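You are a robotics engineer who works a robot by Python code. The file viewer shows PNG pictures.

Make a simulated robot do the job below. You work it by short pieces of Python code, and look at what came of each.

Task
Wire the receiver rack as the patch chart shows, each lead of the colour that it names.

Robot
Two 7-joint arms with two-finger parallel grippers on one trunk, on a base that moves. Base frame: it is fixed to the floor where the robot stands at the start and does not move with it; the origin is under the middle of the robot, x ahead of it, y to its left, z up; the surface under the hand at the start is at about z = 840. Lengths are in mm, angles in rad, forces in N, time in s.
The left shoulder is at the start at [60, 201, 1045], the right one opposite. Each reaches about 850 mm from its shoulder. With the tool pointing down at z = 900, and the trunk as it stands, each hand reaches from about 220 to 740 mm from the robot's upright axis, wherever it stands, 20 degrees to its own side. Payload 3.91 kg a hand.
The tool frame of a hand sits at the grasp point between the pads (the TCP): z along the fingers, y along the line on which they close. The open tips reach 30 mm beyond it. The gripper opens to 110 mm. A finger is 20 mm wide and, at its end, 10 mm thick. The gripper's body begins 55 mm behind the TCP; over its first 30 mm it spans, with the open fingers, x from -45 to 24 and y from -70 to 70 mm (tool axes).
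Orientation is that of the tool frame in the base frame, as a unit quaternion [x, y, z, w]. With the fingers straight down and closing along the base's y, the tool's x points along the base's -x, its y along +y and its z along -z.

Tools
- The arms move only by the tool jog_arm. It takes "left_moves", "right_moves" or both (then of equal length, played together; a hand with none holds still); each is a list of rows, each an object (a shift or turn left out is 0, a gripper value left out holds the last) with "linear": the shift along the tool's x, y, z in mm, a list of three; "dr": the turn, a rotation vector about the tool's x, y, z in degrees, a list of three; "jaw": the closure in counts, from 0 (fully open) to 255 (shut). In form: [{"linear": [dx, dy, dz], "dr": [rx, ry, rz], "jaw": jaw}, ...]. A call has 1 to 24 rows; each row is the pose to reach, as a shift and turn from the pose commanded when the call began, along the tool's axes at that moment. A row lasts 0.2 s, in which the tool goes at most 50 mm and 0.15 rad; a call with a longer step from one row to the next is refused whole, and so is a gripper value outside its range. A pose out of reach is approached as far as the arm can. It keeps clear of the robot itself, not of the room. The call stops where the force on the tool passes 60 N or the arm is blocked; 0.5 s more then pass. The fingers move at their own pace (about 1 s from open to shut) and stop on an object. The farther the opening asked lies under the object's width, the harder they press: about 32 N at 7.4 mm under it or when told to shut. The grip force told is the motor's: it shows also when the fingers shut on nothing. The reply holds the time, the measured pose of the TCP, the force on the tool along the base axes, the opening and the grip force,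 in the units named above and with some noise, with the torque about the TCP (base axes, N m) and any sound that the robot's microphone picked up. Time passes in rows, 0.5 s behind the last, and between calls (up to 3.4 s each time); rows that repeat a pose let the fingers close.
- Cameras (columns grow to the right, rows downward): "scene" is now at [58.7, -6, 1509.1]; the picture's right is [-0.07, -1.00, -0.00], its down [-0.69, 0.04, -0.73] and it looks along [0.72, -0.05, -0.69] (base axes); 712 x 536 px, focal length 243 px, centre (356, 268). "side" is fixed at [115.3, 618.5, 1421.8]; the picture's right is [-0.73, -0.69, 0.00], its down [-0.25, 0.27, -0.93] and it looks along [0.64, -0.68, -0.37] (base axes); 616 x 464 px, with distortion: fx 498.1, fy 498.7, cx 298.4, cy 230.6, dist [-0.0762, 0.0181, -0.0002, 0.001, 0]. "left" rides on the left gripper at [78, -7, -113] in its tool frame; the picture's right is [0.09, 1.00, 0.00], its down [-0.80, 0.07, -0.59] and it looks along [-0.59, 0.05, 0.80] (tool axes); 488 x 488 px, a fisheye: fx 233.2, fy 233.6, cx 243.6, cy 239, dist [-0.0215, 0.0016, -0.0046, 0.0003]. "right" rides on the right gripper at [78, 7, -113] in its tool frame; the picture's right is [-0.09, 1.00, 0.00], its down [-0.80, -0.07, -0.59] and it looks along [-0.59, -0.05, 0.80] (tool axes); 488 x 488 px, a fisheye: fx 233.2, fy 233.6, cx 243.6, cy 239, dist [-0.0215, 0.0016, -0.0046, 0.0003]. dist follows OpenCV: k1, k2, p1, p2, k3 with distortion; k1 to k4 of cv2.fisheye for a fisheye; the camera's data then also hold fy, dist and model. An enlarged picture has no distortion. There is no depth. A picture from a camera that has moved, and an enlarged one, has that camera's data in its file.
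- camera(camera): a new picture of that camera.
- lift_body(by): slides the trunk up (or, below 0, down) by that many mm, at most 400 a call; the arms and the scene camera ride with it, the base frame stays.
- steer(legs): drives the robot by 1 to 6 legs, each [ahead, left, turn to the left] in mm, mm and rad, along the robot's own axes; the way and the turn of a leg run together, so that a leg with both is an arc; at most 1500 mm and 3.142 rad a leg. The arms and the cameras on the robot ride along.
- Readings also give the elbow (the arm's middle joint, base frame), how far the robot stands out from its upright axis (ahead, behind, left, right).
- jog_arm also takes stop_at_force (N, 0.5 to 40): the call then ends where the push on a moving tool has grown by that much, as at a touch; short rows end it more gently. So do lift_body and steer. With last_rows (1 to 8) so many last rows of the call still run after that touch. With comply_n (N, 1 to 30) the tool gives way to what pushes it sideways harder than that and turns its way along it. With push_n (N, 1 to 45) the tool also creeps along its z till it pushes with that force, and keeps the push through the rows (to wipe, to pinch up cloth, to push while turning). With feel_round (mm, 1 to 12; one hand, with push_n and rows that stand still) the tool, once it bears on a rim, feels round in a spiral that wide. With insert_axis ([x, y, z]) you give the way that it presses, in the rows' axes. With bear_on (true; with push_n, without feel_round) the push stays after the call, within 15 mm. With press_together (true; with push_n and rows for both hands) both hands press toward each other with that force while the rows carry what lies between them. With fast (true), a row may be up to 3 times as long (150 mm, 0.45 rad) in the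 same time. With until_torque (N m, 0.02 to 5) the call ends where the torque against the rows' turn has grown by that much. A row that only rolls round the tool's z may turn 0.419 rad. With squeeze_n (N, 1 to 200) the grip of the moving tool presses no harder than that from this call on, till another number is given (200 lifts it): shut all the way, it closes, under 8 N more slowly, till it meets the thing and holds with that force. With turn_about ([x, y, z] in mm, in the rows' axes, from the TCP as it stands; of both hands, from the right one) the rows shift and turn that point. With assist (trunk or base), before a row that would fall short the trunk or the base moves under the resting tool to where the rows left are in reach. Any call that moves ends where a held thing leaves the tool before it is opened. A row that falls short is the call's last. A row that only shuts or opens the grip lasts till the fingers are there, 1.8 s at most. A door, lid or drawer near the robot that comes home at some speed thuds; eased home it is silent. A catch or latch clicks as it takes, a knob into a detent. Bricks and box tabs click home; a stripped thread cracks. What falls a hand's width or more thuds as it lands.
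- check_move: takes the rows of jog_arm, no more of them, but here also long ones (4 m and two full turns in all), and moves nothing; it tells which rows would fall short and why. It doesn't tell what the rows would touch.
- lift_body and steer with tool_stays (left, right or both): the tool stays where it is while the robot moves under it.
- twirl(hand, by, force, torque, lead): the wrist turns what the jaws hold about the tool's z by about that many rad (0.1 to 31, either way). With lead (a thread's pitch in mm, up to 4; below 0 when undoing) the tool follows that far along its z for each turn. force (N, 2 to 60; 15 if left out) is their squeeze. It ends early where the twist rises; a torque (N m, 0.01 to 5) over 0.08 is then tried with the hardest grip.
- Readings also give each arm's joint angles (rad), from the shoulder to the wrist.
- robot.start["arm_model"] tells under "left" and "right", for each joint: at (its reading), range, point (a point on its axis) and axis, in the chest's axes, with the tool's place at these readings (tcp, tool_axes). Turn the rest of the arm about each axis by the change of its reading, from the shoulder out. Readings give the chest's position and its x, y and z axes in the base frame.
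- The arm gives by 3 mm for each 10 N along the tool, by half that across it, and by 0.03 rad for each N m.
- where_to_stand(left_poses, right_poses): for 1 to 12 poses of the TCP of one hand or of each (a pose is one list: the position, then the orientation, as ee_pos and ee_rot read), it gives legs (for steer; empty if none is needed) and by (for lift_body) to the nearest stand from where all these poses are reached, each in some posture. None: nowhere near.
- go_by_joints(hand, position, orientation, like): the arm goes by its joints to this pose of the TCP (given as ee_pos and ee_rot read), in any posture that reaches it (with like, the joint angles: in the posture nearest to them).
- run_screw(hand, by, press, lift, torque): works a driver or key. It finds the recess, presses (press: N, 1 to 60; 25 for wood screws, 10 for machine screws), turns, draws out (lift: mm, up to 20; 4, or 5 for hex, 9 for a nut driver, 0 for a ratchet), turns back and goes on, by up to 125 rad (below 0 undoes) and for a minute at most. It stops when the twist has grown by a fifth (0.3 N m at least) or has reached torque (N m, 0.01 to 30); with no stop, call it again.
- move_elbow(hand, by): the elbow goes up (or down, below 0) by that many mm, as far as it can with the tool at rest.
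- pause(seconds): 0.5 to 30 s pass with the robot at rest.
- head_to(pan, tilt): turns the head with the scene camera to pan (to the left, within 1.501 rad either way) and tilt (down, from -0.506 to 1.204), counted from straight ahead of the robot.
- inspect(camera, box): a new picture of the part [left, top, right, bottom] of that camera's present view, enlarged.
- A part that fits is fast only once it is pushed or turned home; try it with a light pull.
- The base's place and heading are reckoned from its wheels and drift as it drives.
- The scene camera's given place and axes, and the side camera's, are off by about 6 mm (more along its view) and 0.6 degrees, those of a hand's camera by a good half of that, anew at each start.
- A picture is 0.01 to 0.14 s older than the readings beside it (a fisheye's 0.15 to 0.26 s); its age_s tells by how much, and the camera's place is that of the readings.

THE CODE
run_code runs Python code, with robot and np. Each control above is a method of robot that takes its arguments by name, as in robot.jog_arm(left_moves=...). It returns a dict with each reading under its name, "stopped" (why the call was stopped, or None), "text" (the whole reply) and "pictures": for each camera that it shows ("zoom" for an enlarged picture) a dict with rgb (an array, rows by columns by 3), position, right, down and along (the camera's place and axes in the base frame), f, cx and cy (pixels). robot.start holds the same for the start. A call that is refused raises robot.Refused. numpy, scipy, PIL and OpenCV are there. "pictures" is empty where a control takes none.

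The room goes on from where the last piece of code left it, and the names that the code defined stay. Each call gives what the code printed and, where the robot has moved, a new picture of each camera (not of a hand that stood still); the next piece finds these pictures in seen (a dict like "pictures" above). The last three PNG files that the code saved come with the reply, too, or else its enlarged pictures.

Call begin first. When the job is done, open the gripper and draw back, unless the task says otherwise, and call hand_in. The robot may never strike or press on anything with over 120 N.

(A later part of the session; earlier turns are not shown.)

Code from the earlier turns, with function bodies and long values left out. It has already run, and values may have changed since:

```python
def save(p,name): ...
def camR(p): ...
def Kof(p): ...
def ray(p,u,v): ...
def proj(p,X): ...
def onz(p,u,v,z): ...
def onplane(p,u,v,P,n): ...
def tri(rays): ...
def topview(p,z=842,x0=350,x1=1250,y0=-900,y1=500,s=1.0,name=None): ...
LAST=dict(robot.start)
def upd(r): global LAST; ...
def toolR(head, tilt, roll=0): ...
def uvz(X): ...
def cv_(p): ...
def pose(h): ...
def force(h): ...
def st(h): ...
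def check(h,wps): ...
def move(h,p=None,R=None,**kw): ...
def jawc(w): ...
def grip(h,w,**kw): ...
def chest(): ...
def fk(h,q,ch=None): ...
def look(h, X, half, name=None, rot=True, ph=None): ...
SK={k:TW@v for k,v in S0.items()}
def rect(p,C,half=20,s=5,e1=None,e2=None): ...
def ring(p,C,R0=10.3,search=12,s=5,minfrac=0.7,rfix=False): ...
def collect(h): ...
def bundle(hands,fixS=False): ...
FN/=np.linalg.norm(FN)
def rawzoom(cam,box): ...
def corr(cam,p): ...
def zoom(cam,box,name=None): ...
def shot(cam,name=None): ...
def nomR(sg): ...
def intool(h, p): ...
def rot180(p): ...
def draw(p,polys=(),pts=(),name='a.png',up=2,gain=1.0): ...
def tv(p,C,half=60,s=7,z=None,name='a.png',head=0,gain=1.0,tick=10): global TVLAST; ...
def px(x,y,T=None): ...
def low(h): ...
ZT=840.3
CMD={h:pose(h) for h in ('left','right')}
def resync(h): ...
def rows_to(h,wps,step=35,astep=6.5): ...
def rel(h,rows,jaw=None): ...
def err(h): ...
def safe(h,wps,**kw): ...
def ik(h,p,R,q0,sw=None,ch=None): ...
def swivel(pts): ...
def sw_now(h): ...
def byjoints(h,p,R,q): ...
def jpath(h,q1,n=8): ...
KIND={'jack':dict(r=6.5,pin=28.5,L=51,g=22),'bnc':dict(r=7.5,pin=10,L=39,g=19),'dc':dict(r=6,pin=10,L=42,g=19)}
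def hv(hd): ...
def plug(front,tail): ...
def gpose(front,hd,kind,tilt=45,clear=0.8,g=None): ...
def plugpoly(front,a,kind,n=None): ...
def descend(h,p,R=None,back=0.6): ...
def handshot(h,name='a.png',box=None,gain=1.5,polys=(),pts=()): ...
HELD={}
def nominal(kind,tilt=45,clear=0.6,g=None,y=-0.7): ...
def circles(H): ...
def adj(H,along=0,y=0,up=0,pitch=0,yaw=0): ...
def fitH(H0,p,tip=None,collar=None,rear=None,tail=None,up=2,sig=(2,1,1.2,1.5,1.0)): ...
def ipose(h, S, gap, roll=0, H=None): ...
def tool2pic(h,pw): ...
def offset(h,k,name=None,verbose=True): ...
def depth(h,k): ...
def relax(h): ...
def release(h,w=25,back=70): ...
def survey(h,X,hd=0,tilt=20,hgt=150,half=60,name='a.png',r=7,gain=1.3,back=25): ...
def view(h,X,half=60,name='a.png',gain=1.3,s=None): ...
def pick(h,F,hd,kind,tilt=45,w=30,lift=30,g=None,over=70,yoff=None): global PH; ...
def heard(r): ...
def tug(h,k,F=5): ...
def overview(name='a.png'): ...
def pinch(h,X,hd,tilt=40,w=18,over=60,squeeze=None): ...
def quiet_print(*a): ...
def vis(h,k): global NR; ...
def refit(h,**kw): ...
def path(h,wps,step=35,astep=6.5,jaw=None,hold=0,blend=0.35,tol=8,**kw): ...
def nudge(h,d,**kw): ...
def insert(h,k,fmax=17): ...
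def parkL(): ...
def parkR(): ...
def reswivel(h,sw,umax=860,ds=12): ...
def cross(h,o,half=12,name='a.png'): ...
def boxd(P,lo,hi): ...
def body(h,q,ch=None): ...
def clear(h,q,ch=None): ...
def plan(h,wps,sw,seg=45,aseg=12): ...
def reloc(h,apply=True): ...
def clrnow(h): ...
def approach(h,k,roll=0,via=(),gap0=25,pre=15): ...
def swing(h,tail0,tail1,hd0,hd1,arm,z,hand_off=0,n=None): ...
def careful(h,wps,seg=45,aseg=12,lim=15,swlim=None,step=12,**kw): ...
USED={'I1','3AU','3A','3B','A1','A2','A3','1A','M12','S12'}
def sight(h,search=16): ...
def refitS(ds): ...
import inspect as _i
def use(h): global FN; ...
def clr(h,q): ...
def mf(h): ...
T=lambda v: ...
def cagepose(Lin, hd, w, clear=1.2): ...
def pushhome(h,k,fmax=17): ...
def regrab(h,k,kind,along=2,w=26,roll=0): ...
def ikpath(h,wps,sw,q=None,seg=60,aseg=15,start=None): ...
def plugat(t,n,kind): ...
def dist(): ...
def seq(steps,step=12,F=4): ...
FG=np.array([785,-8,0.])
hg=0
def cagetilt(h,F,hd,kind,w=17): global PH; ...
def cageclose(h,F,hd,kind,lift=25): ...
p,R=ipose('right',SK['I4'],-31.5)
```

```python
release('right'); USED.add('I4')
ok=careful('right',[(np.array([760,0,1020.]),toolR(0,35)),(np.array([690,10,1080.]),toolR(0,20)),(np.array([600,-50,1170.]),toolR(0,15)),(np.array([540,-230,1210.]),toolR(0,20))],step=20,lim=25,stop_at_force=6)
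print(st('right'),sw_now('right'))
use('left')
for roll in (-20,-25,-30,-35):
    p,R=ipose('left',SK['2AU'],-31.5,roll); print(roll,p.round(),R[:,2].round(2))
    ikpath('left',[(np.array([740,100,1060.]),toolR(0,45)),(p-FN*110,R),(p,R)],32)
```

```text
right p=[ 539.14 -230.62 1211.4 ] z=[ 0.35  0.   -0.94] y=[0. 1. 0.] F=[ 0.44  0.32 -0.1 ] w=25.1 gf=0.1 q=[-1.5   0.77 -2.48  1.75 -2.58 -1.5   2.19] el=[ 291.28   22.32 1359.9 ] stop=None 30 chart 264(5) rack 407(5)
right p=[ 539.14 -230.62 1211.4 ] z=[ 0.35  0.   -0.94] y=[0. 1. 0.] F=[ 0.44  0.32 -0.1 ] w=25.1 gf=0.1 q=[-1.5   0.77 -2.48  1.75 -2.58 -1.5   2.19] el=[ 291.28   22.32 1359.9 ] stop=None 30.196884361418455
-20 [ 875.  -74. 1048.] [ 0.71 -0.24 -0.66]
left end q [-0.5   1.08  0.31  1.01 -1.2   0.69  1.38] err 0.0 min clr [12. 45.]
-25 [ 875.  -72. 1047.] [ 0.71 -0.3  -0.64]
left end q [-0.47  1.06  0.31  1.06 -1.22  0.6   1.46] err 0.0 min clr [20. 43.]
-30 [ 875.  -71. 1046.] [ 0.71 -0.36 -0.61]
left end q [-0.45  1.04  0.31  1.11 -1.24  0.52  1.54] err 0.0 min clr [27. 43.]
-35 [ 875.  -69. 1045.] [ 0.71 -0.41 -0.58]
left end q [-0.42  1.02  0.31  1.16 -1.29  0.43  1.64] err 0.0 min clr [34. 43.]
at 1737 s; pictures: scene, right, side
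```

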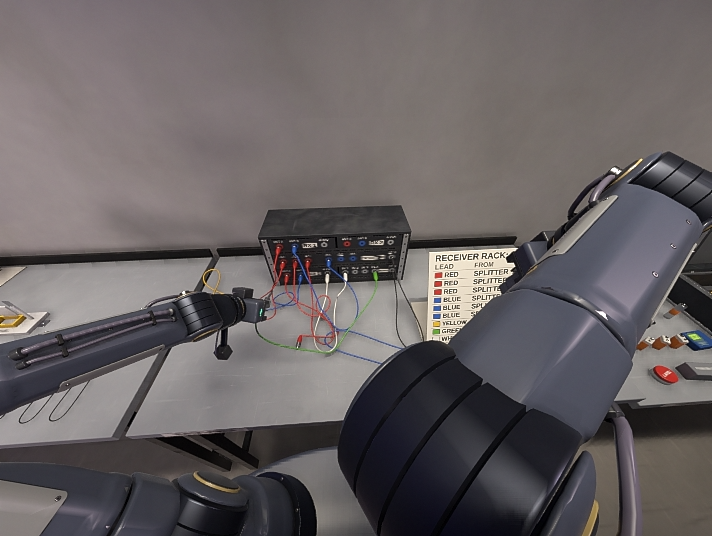

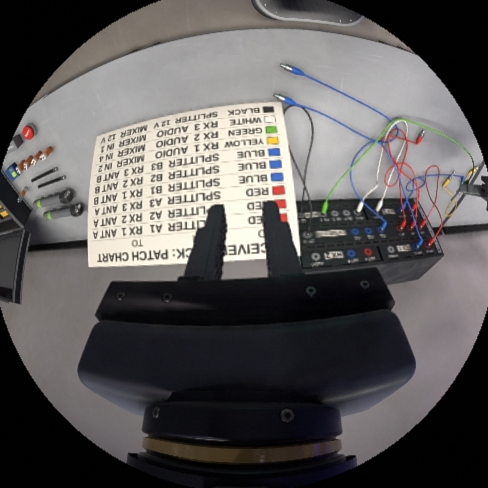

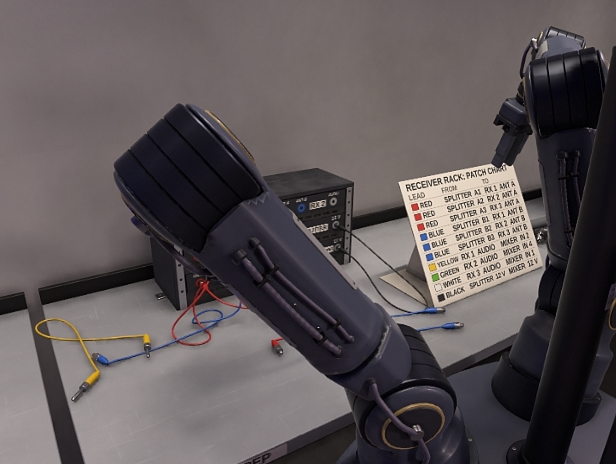

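```python
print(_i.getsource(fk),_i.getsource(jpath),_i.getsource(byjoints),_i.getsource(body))
q0=np.array(LAST['right_joint angles']); qT=np.array([-0.39,-0.36,-0.22,1.72,-0.47,1.47,0.09])
SL=body('left',LAST['left_joint angles'])
for t in np.linspace(0,1,11):
    q=q0+(qT-q0)*t; S=body('right',q); o=fk('right',q)
    dl=(np.linalg.norm(S[:,None,:3]-SL[None,:,:3],axis=2)-S[:,None,3]-SL[None,:,3]).min()
    print(round(t,1),np.round(o[0]),np.round(clr('right',q)),round(dl),round((S[:,2]-S[:,3]).min()))
```

```text
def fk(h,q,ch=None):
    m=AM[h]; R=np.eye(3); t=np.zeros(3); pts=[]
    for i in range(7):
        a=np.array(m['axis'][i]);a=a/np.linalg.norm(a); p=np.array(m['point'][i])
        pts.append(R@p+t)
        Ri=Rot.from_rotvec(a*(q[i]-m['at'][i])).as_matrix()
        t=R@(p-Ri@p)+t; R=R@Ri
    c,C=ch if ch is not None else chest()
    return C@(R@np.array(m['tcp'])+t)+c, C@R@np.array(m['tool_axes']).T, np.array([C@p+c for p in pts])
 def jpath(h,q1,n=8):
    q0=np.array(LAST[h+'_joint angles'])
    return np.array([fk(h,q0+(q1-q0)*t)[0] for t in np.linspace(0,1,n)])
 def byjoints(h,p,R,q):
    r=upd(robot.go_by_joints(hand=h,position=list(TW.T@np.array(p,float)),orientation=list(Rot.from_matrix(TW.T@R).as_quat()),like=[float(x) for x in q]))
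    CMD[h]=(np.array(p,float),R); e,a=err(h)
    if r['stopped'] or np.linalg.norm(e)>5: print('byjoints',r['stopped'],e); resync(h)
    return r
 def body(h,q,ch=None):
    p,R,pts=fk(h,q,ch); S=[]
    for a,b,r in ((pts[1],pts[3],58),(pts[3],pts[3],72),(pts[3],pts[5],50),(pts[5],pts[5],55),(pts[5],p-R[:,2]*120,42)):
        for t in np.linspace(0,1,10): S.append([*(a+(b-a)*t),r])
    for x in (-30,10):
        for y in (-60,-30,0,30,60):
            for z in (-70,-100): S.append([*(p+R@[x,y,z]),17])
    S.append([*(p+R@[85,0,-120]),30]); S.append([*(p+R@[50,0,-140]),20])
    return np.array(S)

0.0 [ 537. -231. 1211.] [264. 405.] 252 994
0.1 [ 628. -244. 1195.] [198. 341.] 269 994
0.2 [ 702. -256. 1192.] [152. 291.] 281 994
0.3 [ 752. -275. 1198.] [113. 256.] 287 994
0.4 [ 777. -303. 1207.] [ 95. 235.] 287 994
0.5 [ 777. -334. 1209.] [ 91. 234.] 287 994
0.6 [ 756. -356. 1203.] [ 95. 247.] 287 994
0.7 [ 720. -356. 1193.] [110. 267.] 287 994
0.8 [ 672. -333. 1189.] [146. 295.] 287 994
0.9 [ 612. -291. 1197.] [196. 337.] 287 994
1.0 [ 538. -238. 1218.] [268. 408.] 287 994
at 1737 s; pictures: none, as the robot has not moved
```

```python
def jmove(h,qs):
    for q in qs:
        p,R,_=fk(h,q); J=jpath(h,q); print(np.round(p),np.round(clr(h,q)),'zmin',J[:,2].min().round())
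        try: r=byjoints(h,p,R,q)
        except robot.Refused as ex: print(ex); return False
        dq=np.abs(np.array(LAST[h+'_joint angles'])-q).max(); print('  dq',round(dq,2))
        if r['stopped'] or dq>0.5: return False
    return True
qs=[q0+(qT-q0)*t-np.array([0,0,0,0.2,0,0,0])*np.sin(np.pi*t) for t in (0.2,0.4,0.6,0.8,1.0)]
for q in qs: print(np.round(fk('right',q)[0]),np.round(clr('right',q)))
if min(clr('right',q)[0] for q in qs)>110: print(jmove('right',qs))
print(st('right'),sw_now('right'))
```

```text
[ 722. -258. 1240.] [172. 304.]
[ 799. -314. 1300.] [138. 271.]
[ 771. -385. 1294.] [147. 296.]
[ 683. -356. 1236.] [174. 321.]
[ 538. -238. 1218.] [268. 408.]
[ 722. -258. 1240.] [172. 304.] zmin 1211.0
  dq 0.05
[ 800. -314. 1300.] [137. 270.] zmin 1241.0
  dq 0.04
[ 772. -384. 1292.] [145. 294.] zmin 1292.0
  dq 0.04
[ 684. -356. 1234.] [172. 319.] zmin 1234.0
  dq 0.02
[ 539. -238. 1216.] [266. 406.] zmin 1215.0
  dq 0.03
True
right p=[ 538.51 -237.58 1217.4 ] z=[ 0.34 -0.   -0.94] y=[-0.    1.   -0.01] F=[ 0.61  0.46 -0.6 ] w=25.1 gf=0.0 q=[-0.42 -0.37 -0.23  1.73 -0.48  1.47  0.1 ] el=[ 166.65 -270.35 1331.2 ] stop=None -50.3800589693508
at 1745 s; pictures: scene, right, side
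```

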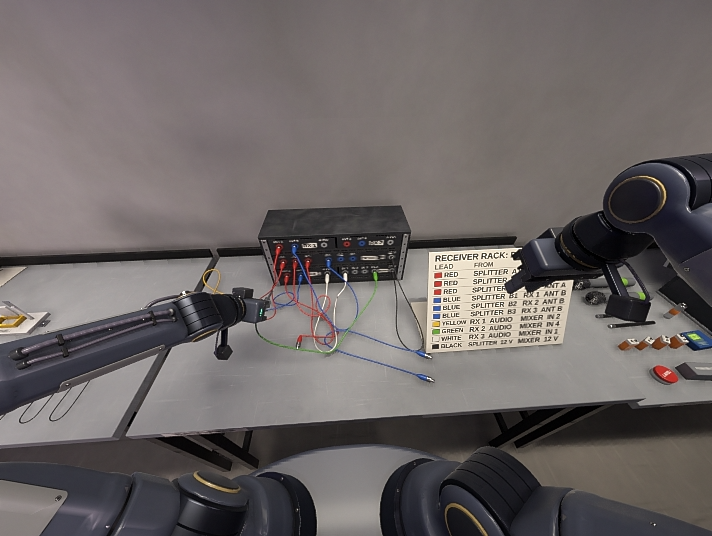

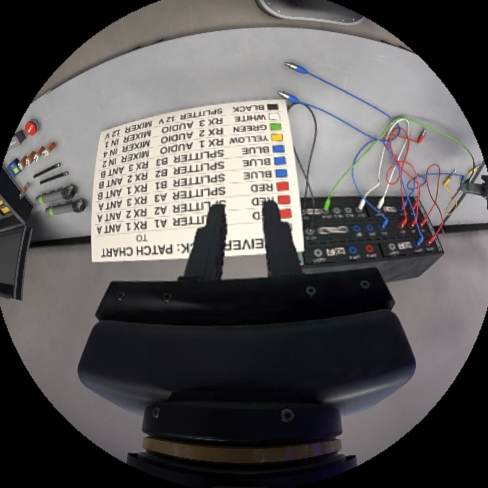

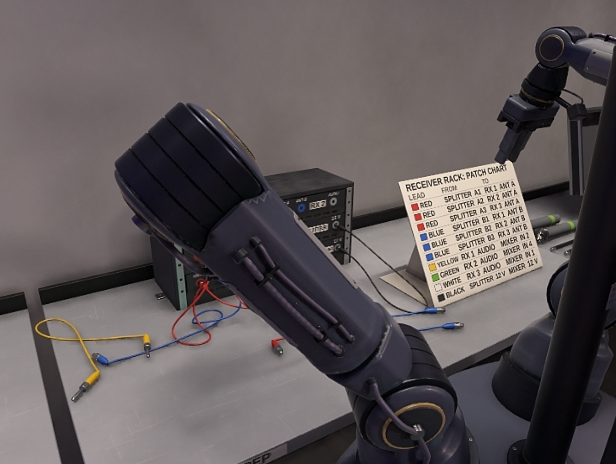

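```python
p,R=ipose('left',SK['2AU'],40,-35)
ok=careful('left',[(np.array([700,250,1110.]),toolR(-8,45)),(np.array([745,90,1110.]),toolR(0,45,-20)),(np.array([790,-10,1075.]),R),(p,R)],step=12,lim=25,stop_at_force=4)
nudge('left',[0,0,0.1],hold=2)
PH=handshot('left','b.png',polys=circles(HELD['left']))
```

```text
left p=[ 803.13  -69.47 1044.  ] z=[ 0.71 -0.41 -0.57] y=[ 0.01  0.82 -0.58] F=[-0.15  0.17 -0.2 ] w=12.3 gf=32.5 q=[-0.13  1.07  0.91  1.48 -1.92  0.81  1.98] el=[ 567.6   313.54 1219.1 ] stop=None 60 chart 37(6) rack 120(5)
at 1771 s; pictures: scene, left, side, b.png
```

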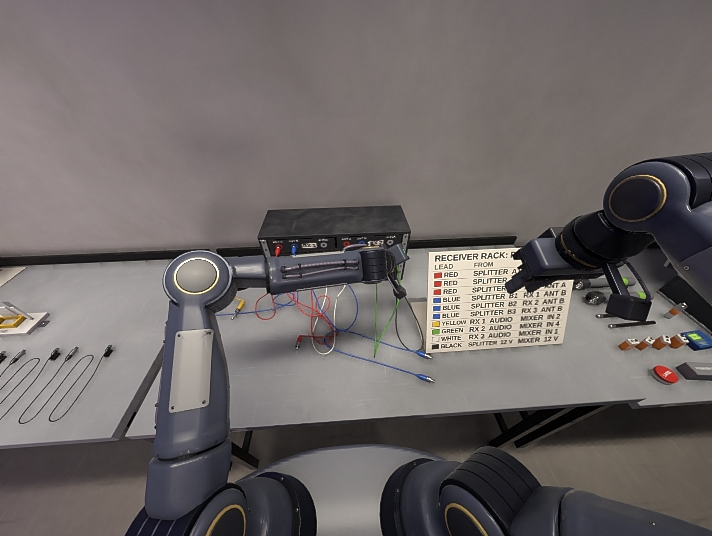

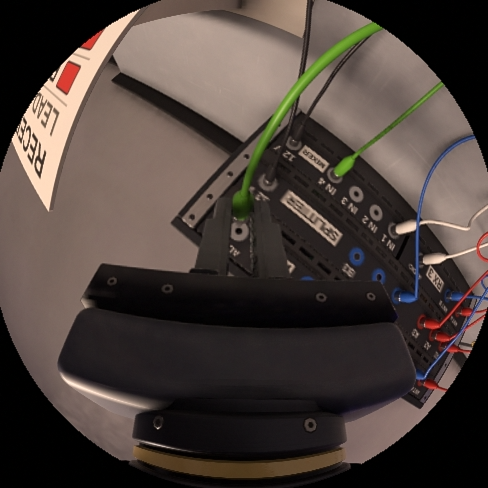

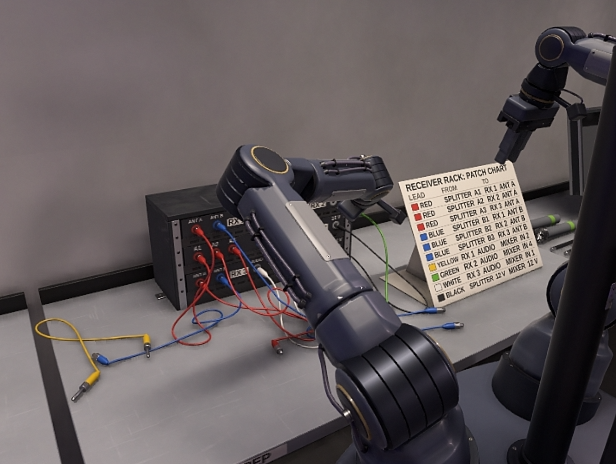

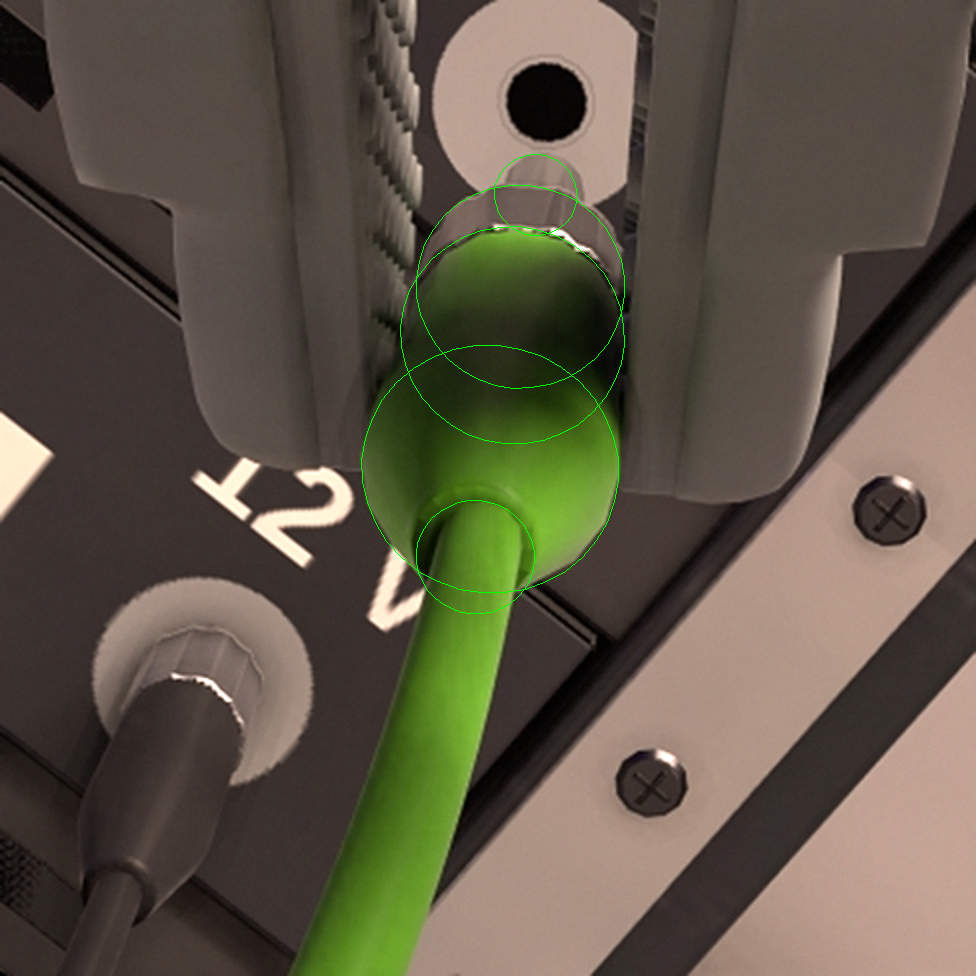

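```python
refit('left',tip=(543,153),collar=(521,185),rear=(512,226),tail=(475,545))
p,R=ipose('left',SK['2AU'],-31.5,-35); ikpath('left',[(p,R)],62,seg=20)
ok=approach('left','2AU',roll=-35,pre=10)
print(clrnow('left'))
g,l=offset('left','2AU','a.png')
if ok and np.linalg.norm(l)<0.7:
    if insert('left','2AU'): tug('left','2AU')
print(st('left'),sw_now('left'),clrnow('left'))
PH=handshot('left','b.png',polys=circles(HELD['left']))
```

```text
adj along,y,up,pitch,yaw [ 0.62 -0.03  0.12 -0.37 -0.32] res [-0.99  0.93  0.71 -0.59  0.72 -0.84 -0.46  0.52]
left end q [-0.16  1.17  0.87  1.17 -1.77  0.73  1.69] err 0.0 min clr [34. 44.]
2AU gap 24.8 lat [-0.12 -0.93] frac 0.53 nb 1 [-0.35 -0.76] axis err deg [0.07 0.03]
2AU gap 11.3 lat [0.56 0.7 ] frac 0.46 nb 1 [0.25 0.74] axis err deg [0.04 0.16]
2AU gap 2.8 lat [0.69 0.28] frac 0.38 nb 1 [0.43 0.33] axis err deg [-0.01  0.12]
2AU gap 2.7 lat [ 0.49 -0.72] frac 0.39 nb 1 [ 0.24 -0.77] axis err deg [-0.    0.13]
2AU gap 1.6 lat [-0.55  0.6 ] frac 0.4 nb 1 [-0.81  0.85] axis err deg [-0.08  0.17]
left p=[ 841.67  -69.01 1046.8 ] z=[ 0.71 -0.4  -0.57] y=[ 0.    0.82 -0.58] F=[-0.32  0.02 -0.2 ] w=12.3 gf=32.0 q=[-0.14  1.13  0.9   1.32 -1.86  0.78  1.84] el=[ 575.41  302.09 1201.4 ] stop=None 62
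chart 39(6) rack 82(5)
2AU gap 2.9 lat [ 0.36 -0.77] frac 0.39 nb 1 [-0.   -0.86] axis err deg [-0.02  0.24]
left p=[ 841.67  -69.01 1046.8 ] z=[ 0.71 -0.4  -0.57] y=[ 0.    0.82 -0.58] F=[-0.32  0.02 -0.2 ] w=12.3 gf=32.0 q=[-0.14  1.13  0.9   1.32 -1.86  0.78  1.84] el=[ 575.41  302.09 1201.4 ] stop=None 61.80122868962618 chart 39(6) rack 82(5)
at 1776 s; pictures: scene, left, side, a.png, b.png
```

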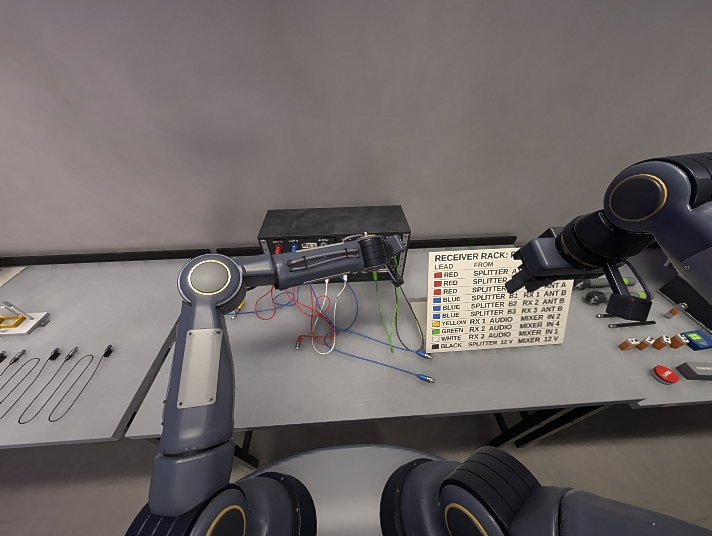

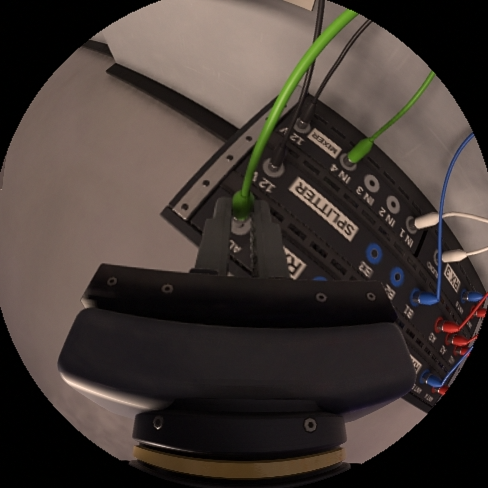

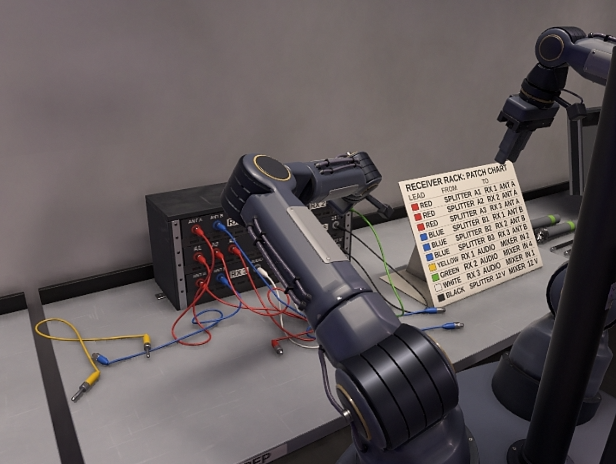

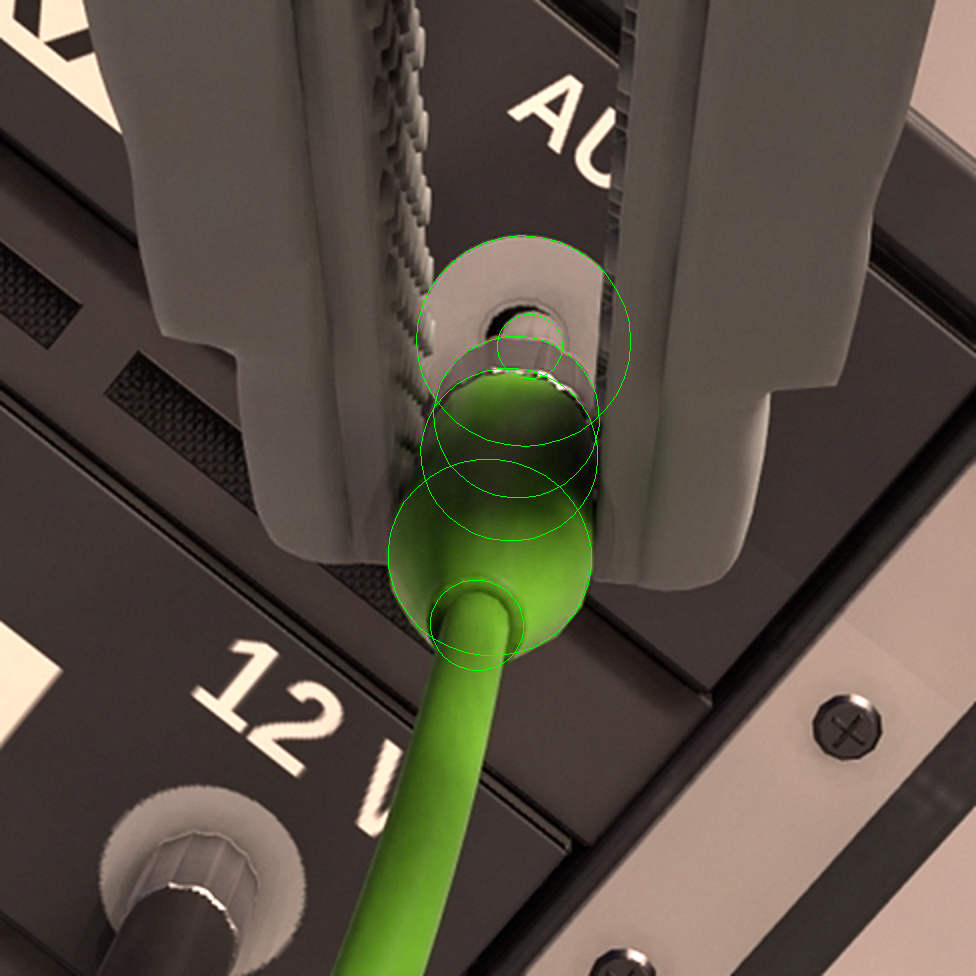

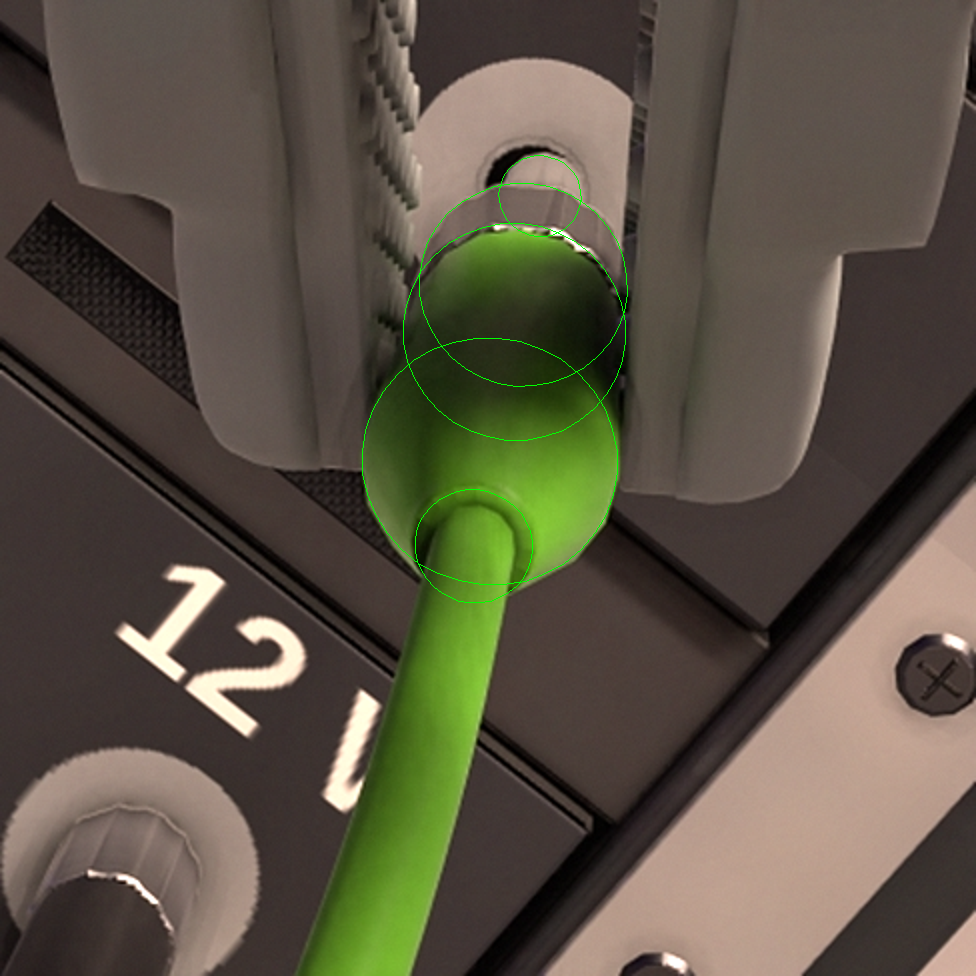

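```python
nudge('left',0.45*l,hold=2); g,l=offset('left','2AU')
if insert('left','2AU'): tug('left','2AU')
print(st('left'),sw_now('left'),clrnow('left'))
PH=handshot('left','b.png',polys=circles(HELD['left']))
```

```text
2AU gap 3.9 lat [ 0.26 -0.66] frac 0.42 nb 1 [-0.16 -0.8 ] axis err deg [-0.03  0.16]
entry 6.94 [ 0.24  0.17 -0.59]
mid 15.65 [-3.97  1.06 -0.9 ]
17.18 [-7.46  1.63 -0.77]
18.39 [-11.63   2.71  -0.84]
20.38 [-9.32  1.21 -0.42]
22.66 [-9.23  0.84 -1.13]
25.22 [-9.28  0.67 -0.43]
26.01 [-9.11  0.9  -0.56]
>> heard: snap
26.94 [-8.87  0.79 -0.98]
28.55 [-11.4   -0.06  -1.42]
28.81 [-15.7    0.9   -1.49]
28.63 [-19.59   2.31  -0.67]
tug 28.65 -> 28.75 [ 1.94 -3.39  1.76]
left p=[ 873.35  -68.3  1044.9 ] z=[ 0.71 -0.41 -0.57] y=[ 0.01  0.82 -0.58] F=[ 3.42 -3.37  2.2 ] w=12.3 gf=32.1 q=[-0.15  1.17  0.89  1.2  -1.8   0.73  1.72] el=[ 577.33  292.78 1188.2 ] stop=None 62.82699235365195 chart 61(6) rack 49(5)
at 1801 s; pictures: scene, left, side, b.png
```

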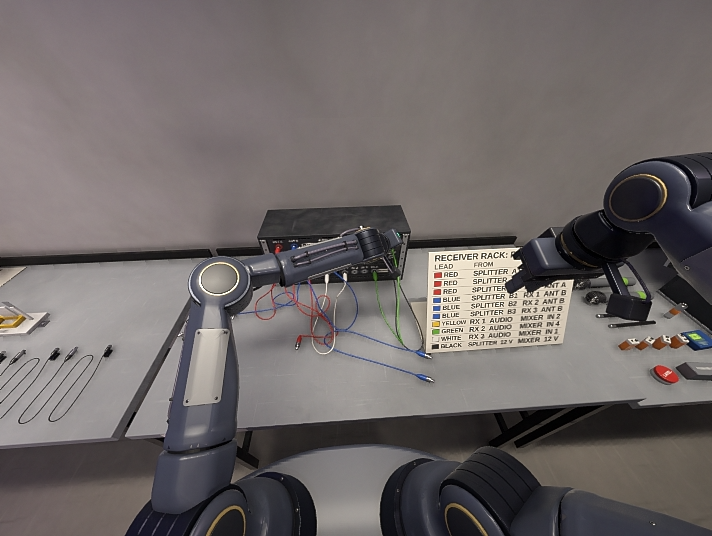

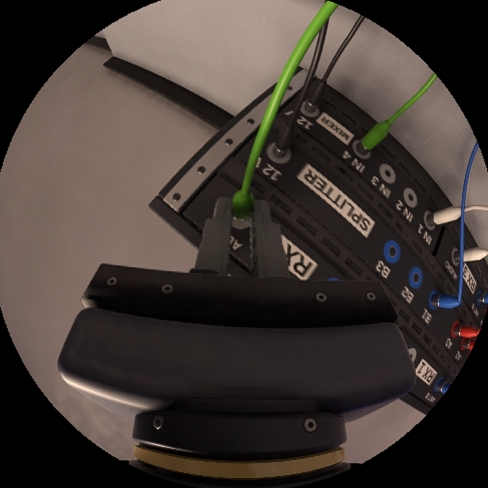

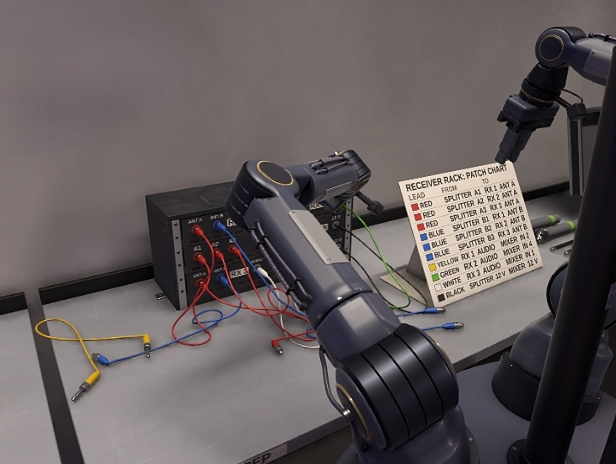

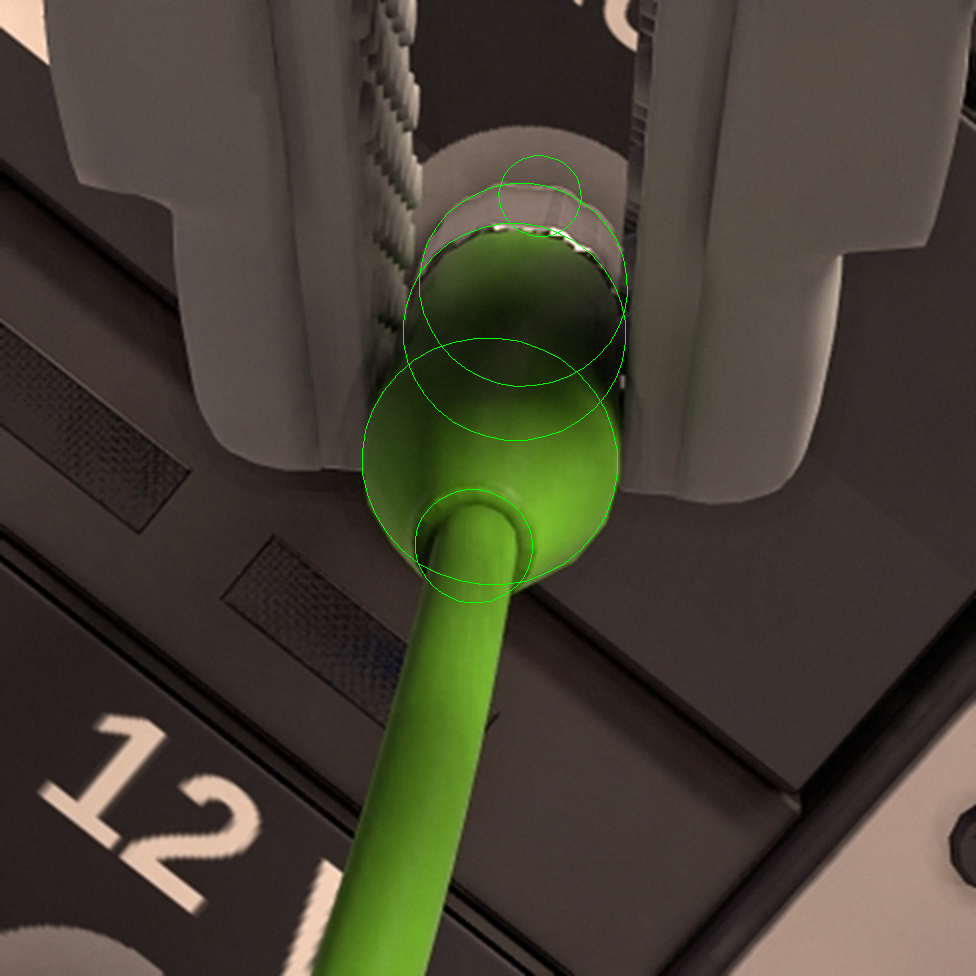

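```python
release('left'); USED.add('2AU')
ok=careful('left',[(np.array([780,30,1110.]),toolR(0,40,-20)),(np.array([720,160,1110.]),toolR(0,25))],step=20,lim=25,stop_at_force=5)
parkL(); print(st('left'),sw_now('left')); overview()
```

```text
left p=[ 720.86  162.3  1110.1 ] z=[ 0.42 -0.   -0.91] y=[ 0.  1. -0.] F=[ 0.12 -0.49  0.4 ] w=25.4 gf=0.1 q=[ 0.24  0.63  1.13  1.61 -1.16  1.35  1.05] el=[ 467.91  428.59 1293.8 ] stop=None 57 chart 246(5) rack 204(5)
left p=[ 618.21  502.35 1154.  ] z=[ 0.25  0.04 -0.97] y=[-0.17  0.99 -0.  ] F=[ 0.87  0.22 -0.3 ] w=60.3 gf=0.1 q=[ 1.69  0.36  1.81  1.54 -0.76  1.46  0.22] el=[ 259.41  508.51 1308.  ] stop=None 57.1097847305437
at 1822 s; pictures: scene, left, side, a.png
```

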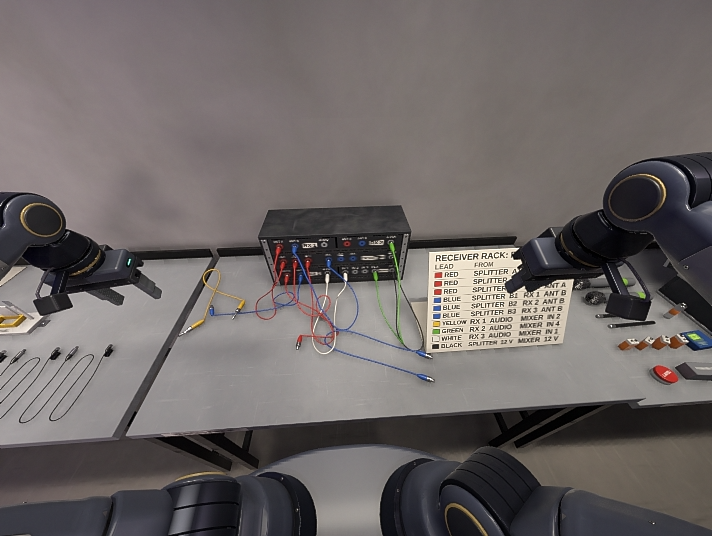

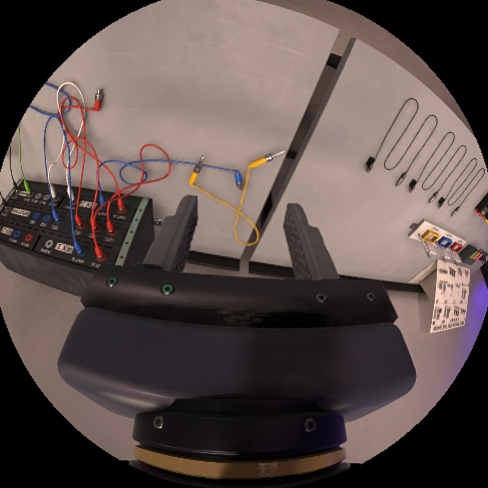

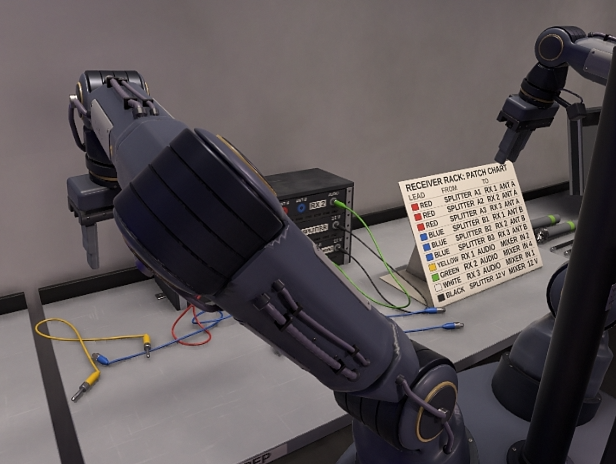

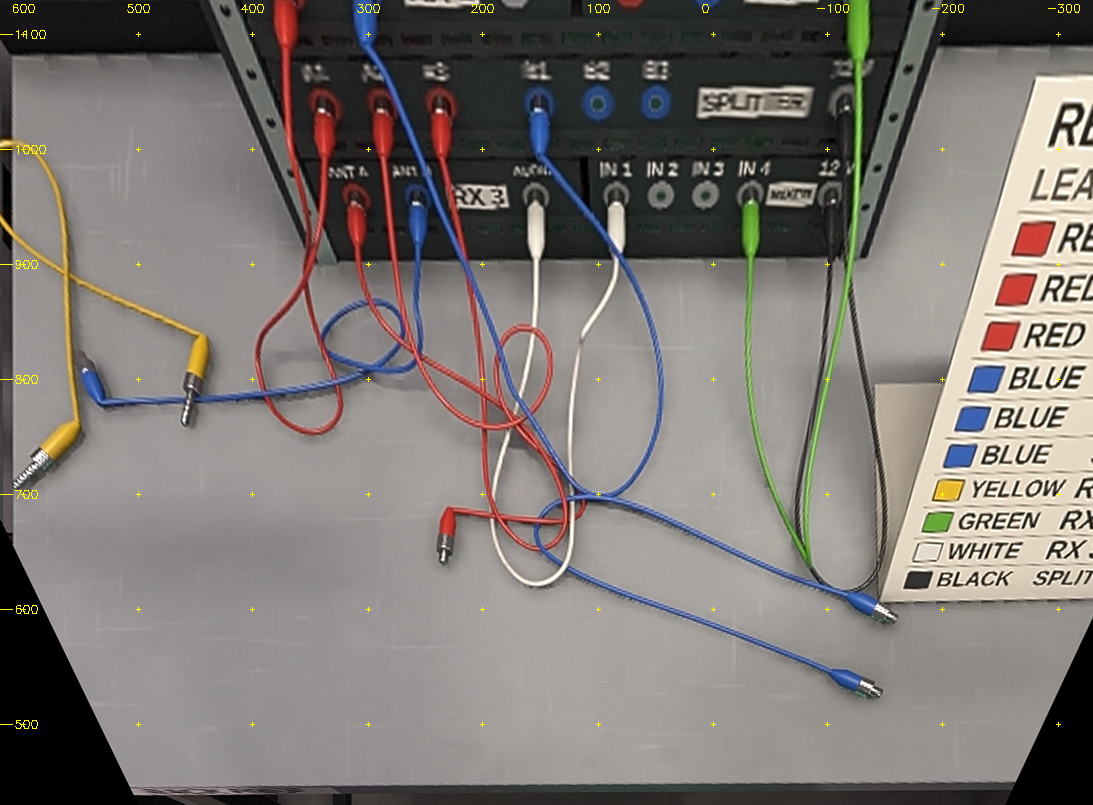

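```python
upd(robot.move_elbow(hand='left',by=50)); resync('left'); print(sw_now('left'))
W=[(np.array([700,540,1050.]),toolR(60,5)),(np.array([745,565,975.]),toolR(130,0))]
ikpath('left',W,35); print(check('left',W)[:200])
ok=careful('left',W,step=20,lim=25); nudge('left',[0,0,0.1],jaw=jawc(70),hold=3)
view('left',np.array([750,560,847.]),70)
```

```text
35.59226156096031
left end q [ 0.64  0.71  0.41  1.06 -0.61  1.34  2.05] err 0.0 min clr [534. 159.]
every row is in reach
left p=[746.17 565.27 973.8 ] z=[ 0.  0. -1.] y=[-0.77 -0.64 -0.  ] F=[ 0.12 -0.07  0.7 ] w=60.3 gf=0.1 q=[ 0.76  0.75  0.69  1.06 -0.81  1.41  2.14] el=[ 437.4   520.95 1227.1 ] stop=None 47 chart 533(0) rack 166(7)
at 1836 s; pictures: scene, left, side, a.png
```

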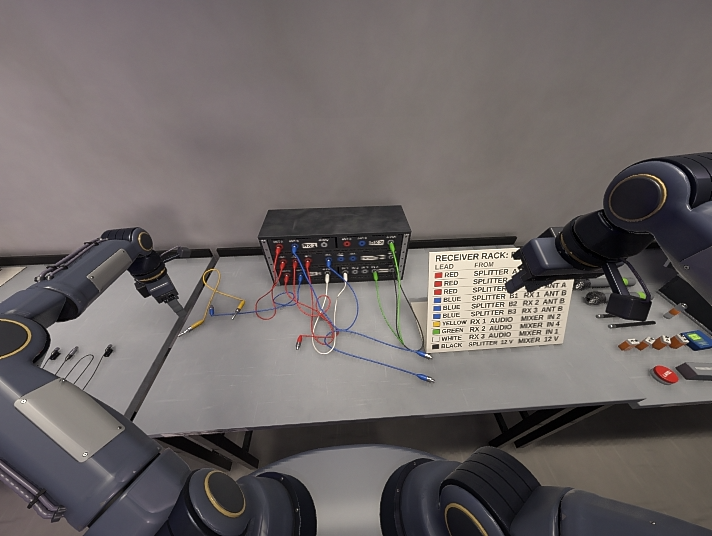

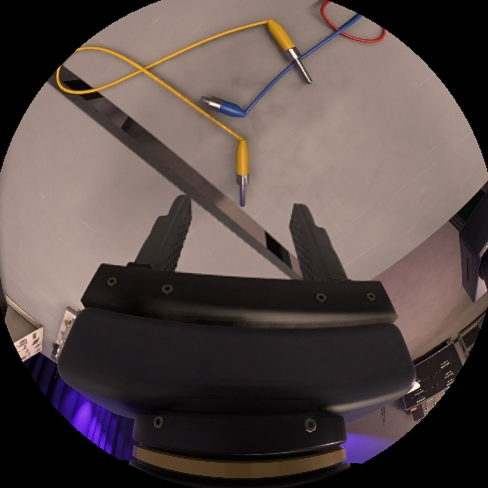

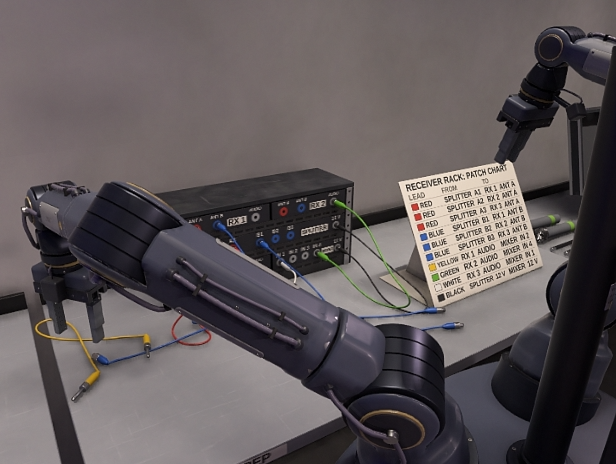

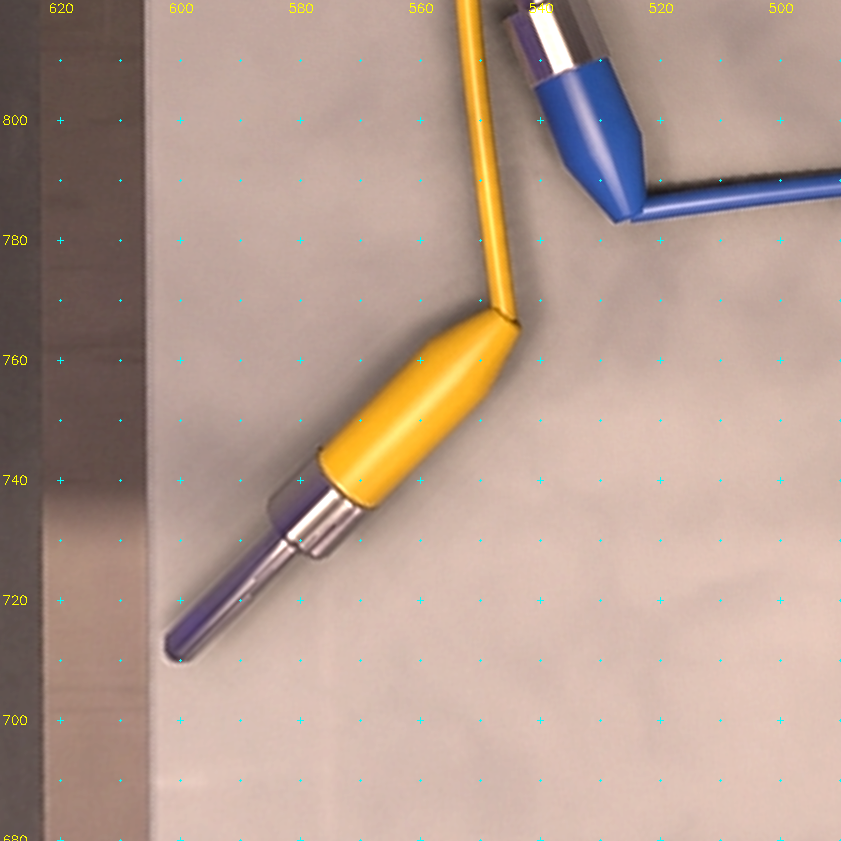

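```python
def vpick(h,F,hd,kind,w=28,over=50,hh=None,lift=30):
    K=KIND[kind]; pg,Rg=gpose(F,hd if hh is None else hh,kind,0); pg[:2]=(F-hv(hd)*K['g'])[:2]
    r=safe(h,[(pg+[0,0,over],Rg),(pg+[0,0,20],Rg)],step=15,astep=3,jaw=jawc(w),hold=2)
    if not r or r['stopped']: return False
    draw(look(h,F-hv(hd)*15,45),[plugpoly(np.array([F[0],F[1],ZT+K['r']]),hv(hd),kind)],gain=1.3,name='a.png',up=1)
    descend(h,pg,Rg); grip(h,0); w=LAST[h+'_grip_width']; print('width',w)
    if not 11<w<15: return False
    nudge(h,[0,0,lift],step=6,stop_at_force=4,hold=1); print(st(h),round(sw_now(h))); return True
F1,h1=plugat((508,318),(170,660),'jack')
ok=vpick('left',F1,h1,'jack')
if ok:
    W=[(np.array([720,530,1000.]),toolR(h1,0)),(np.array([660,470,1120.]),toolR(110,0)),(np.array([630,440,1140.]),toolR(20,0)),(np.array([600,400,1120.]),toolR(-70,0))]
    r=safe('left',W,step=12,astep=4,stop_at_force=3,hold=2); print(st('left'),sw_now('left'))
overview('b.png')
```

```text
F [730.7 581.2 847. ] hd 135.3 len 80.1
no touch 838.8
width 12.4
left p=[744.91 565.78 900.  ] z=[ 0.  0. -1.] y=[-0.7  -0.71  0.  ] F=[-1.19 -0.19 -0.4 ] w=12.4 gf=31.8 q=[ 0.8   0.85  0.65  1.13 -0.85  1.26  2.26] el=[ 447.81  537.06 1198.3 ] stop=None 46
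NOT MOVED: left hand would fall short: row 10, 11 (row 10: joint 6, 7 at its end (1 is at the shoulder); short by 2.0 mm and 1.117 rad; another posture of the arm reaches the last pose; with assist the robot looks for a place from which the rows are in reach)
left p=[744.91 565.78 900.  ] z=[ 0.  0. -1.] y=[-0.7  -0.71  0.  ] F=[-1.19 -0.19 -0.4 ] w=12.4 gf=31.8 q=[ 0.8   0.85  0.65  1.13 -0.85  1.26  2.26] el=[ 447.81  537.06 1198.3 ] stop=None 46.13691105445263
at 1843 s; pictures: scene, left, side, a.png, b.png
```

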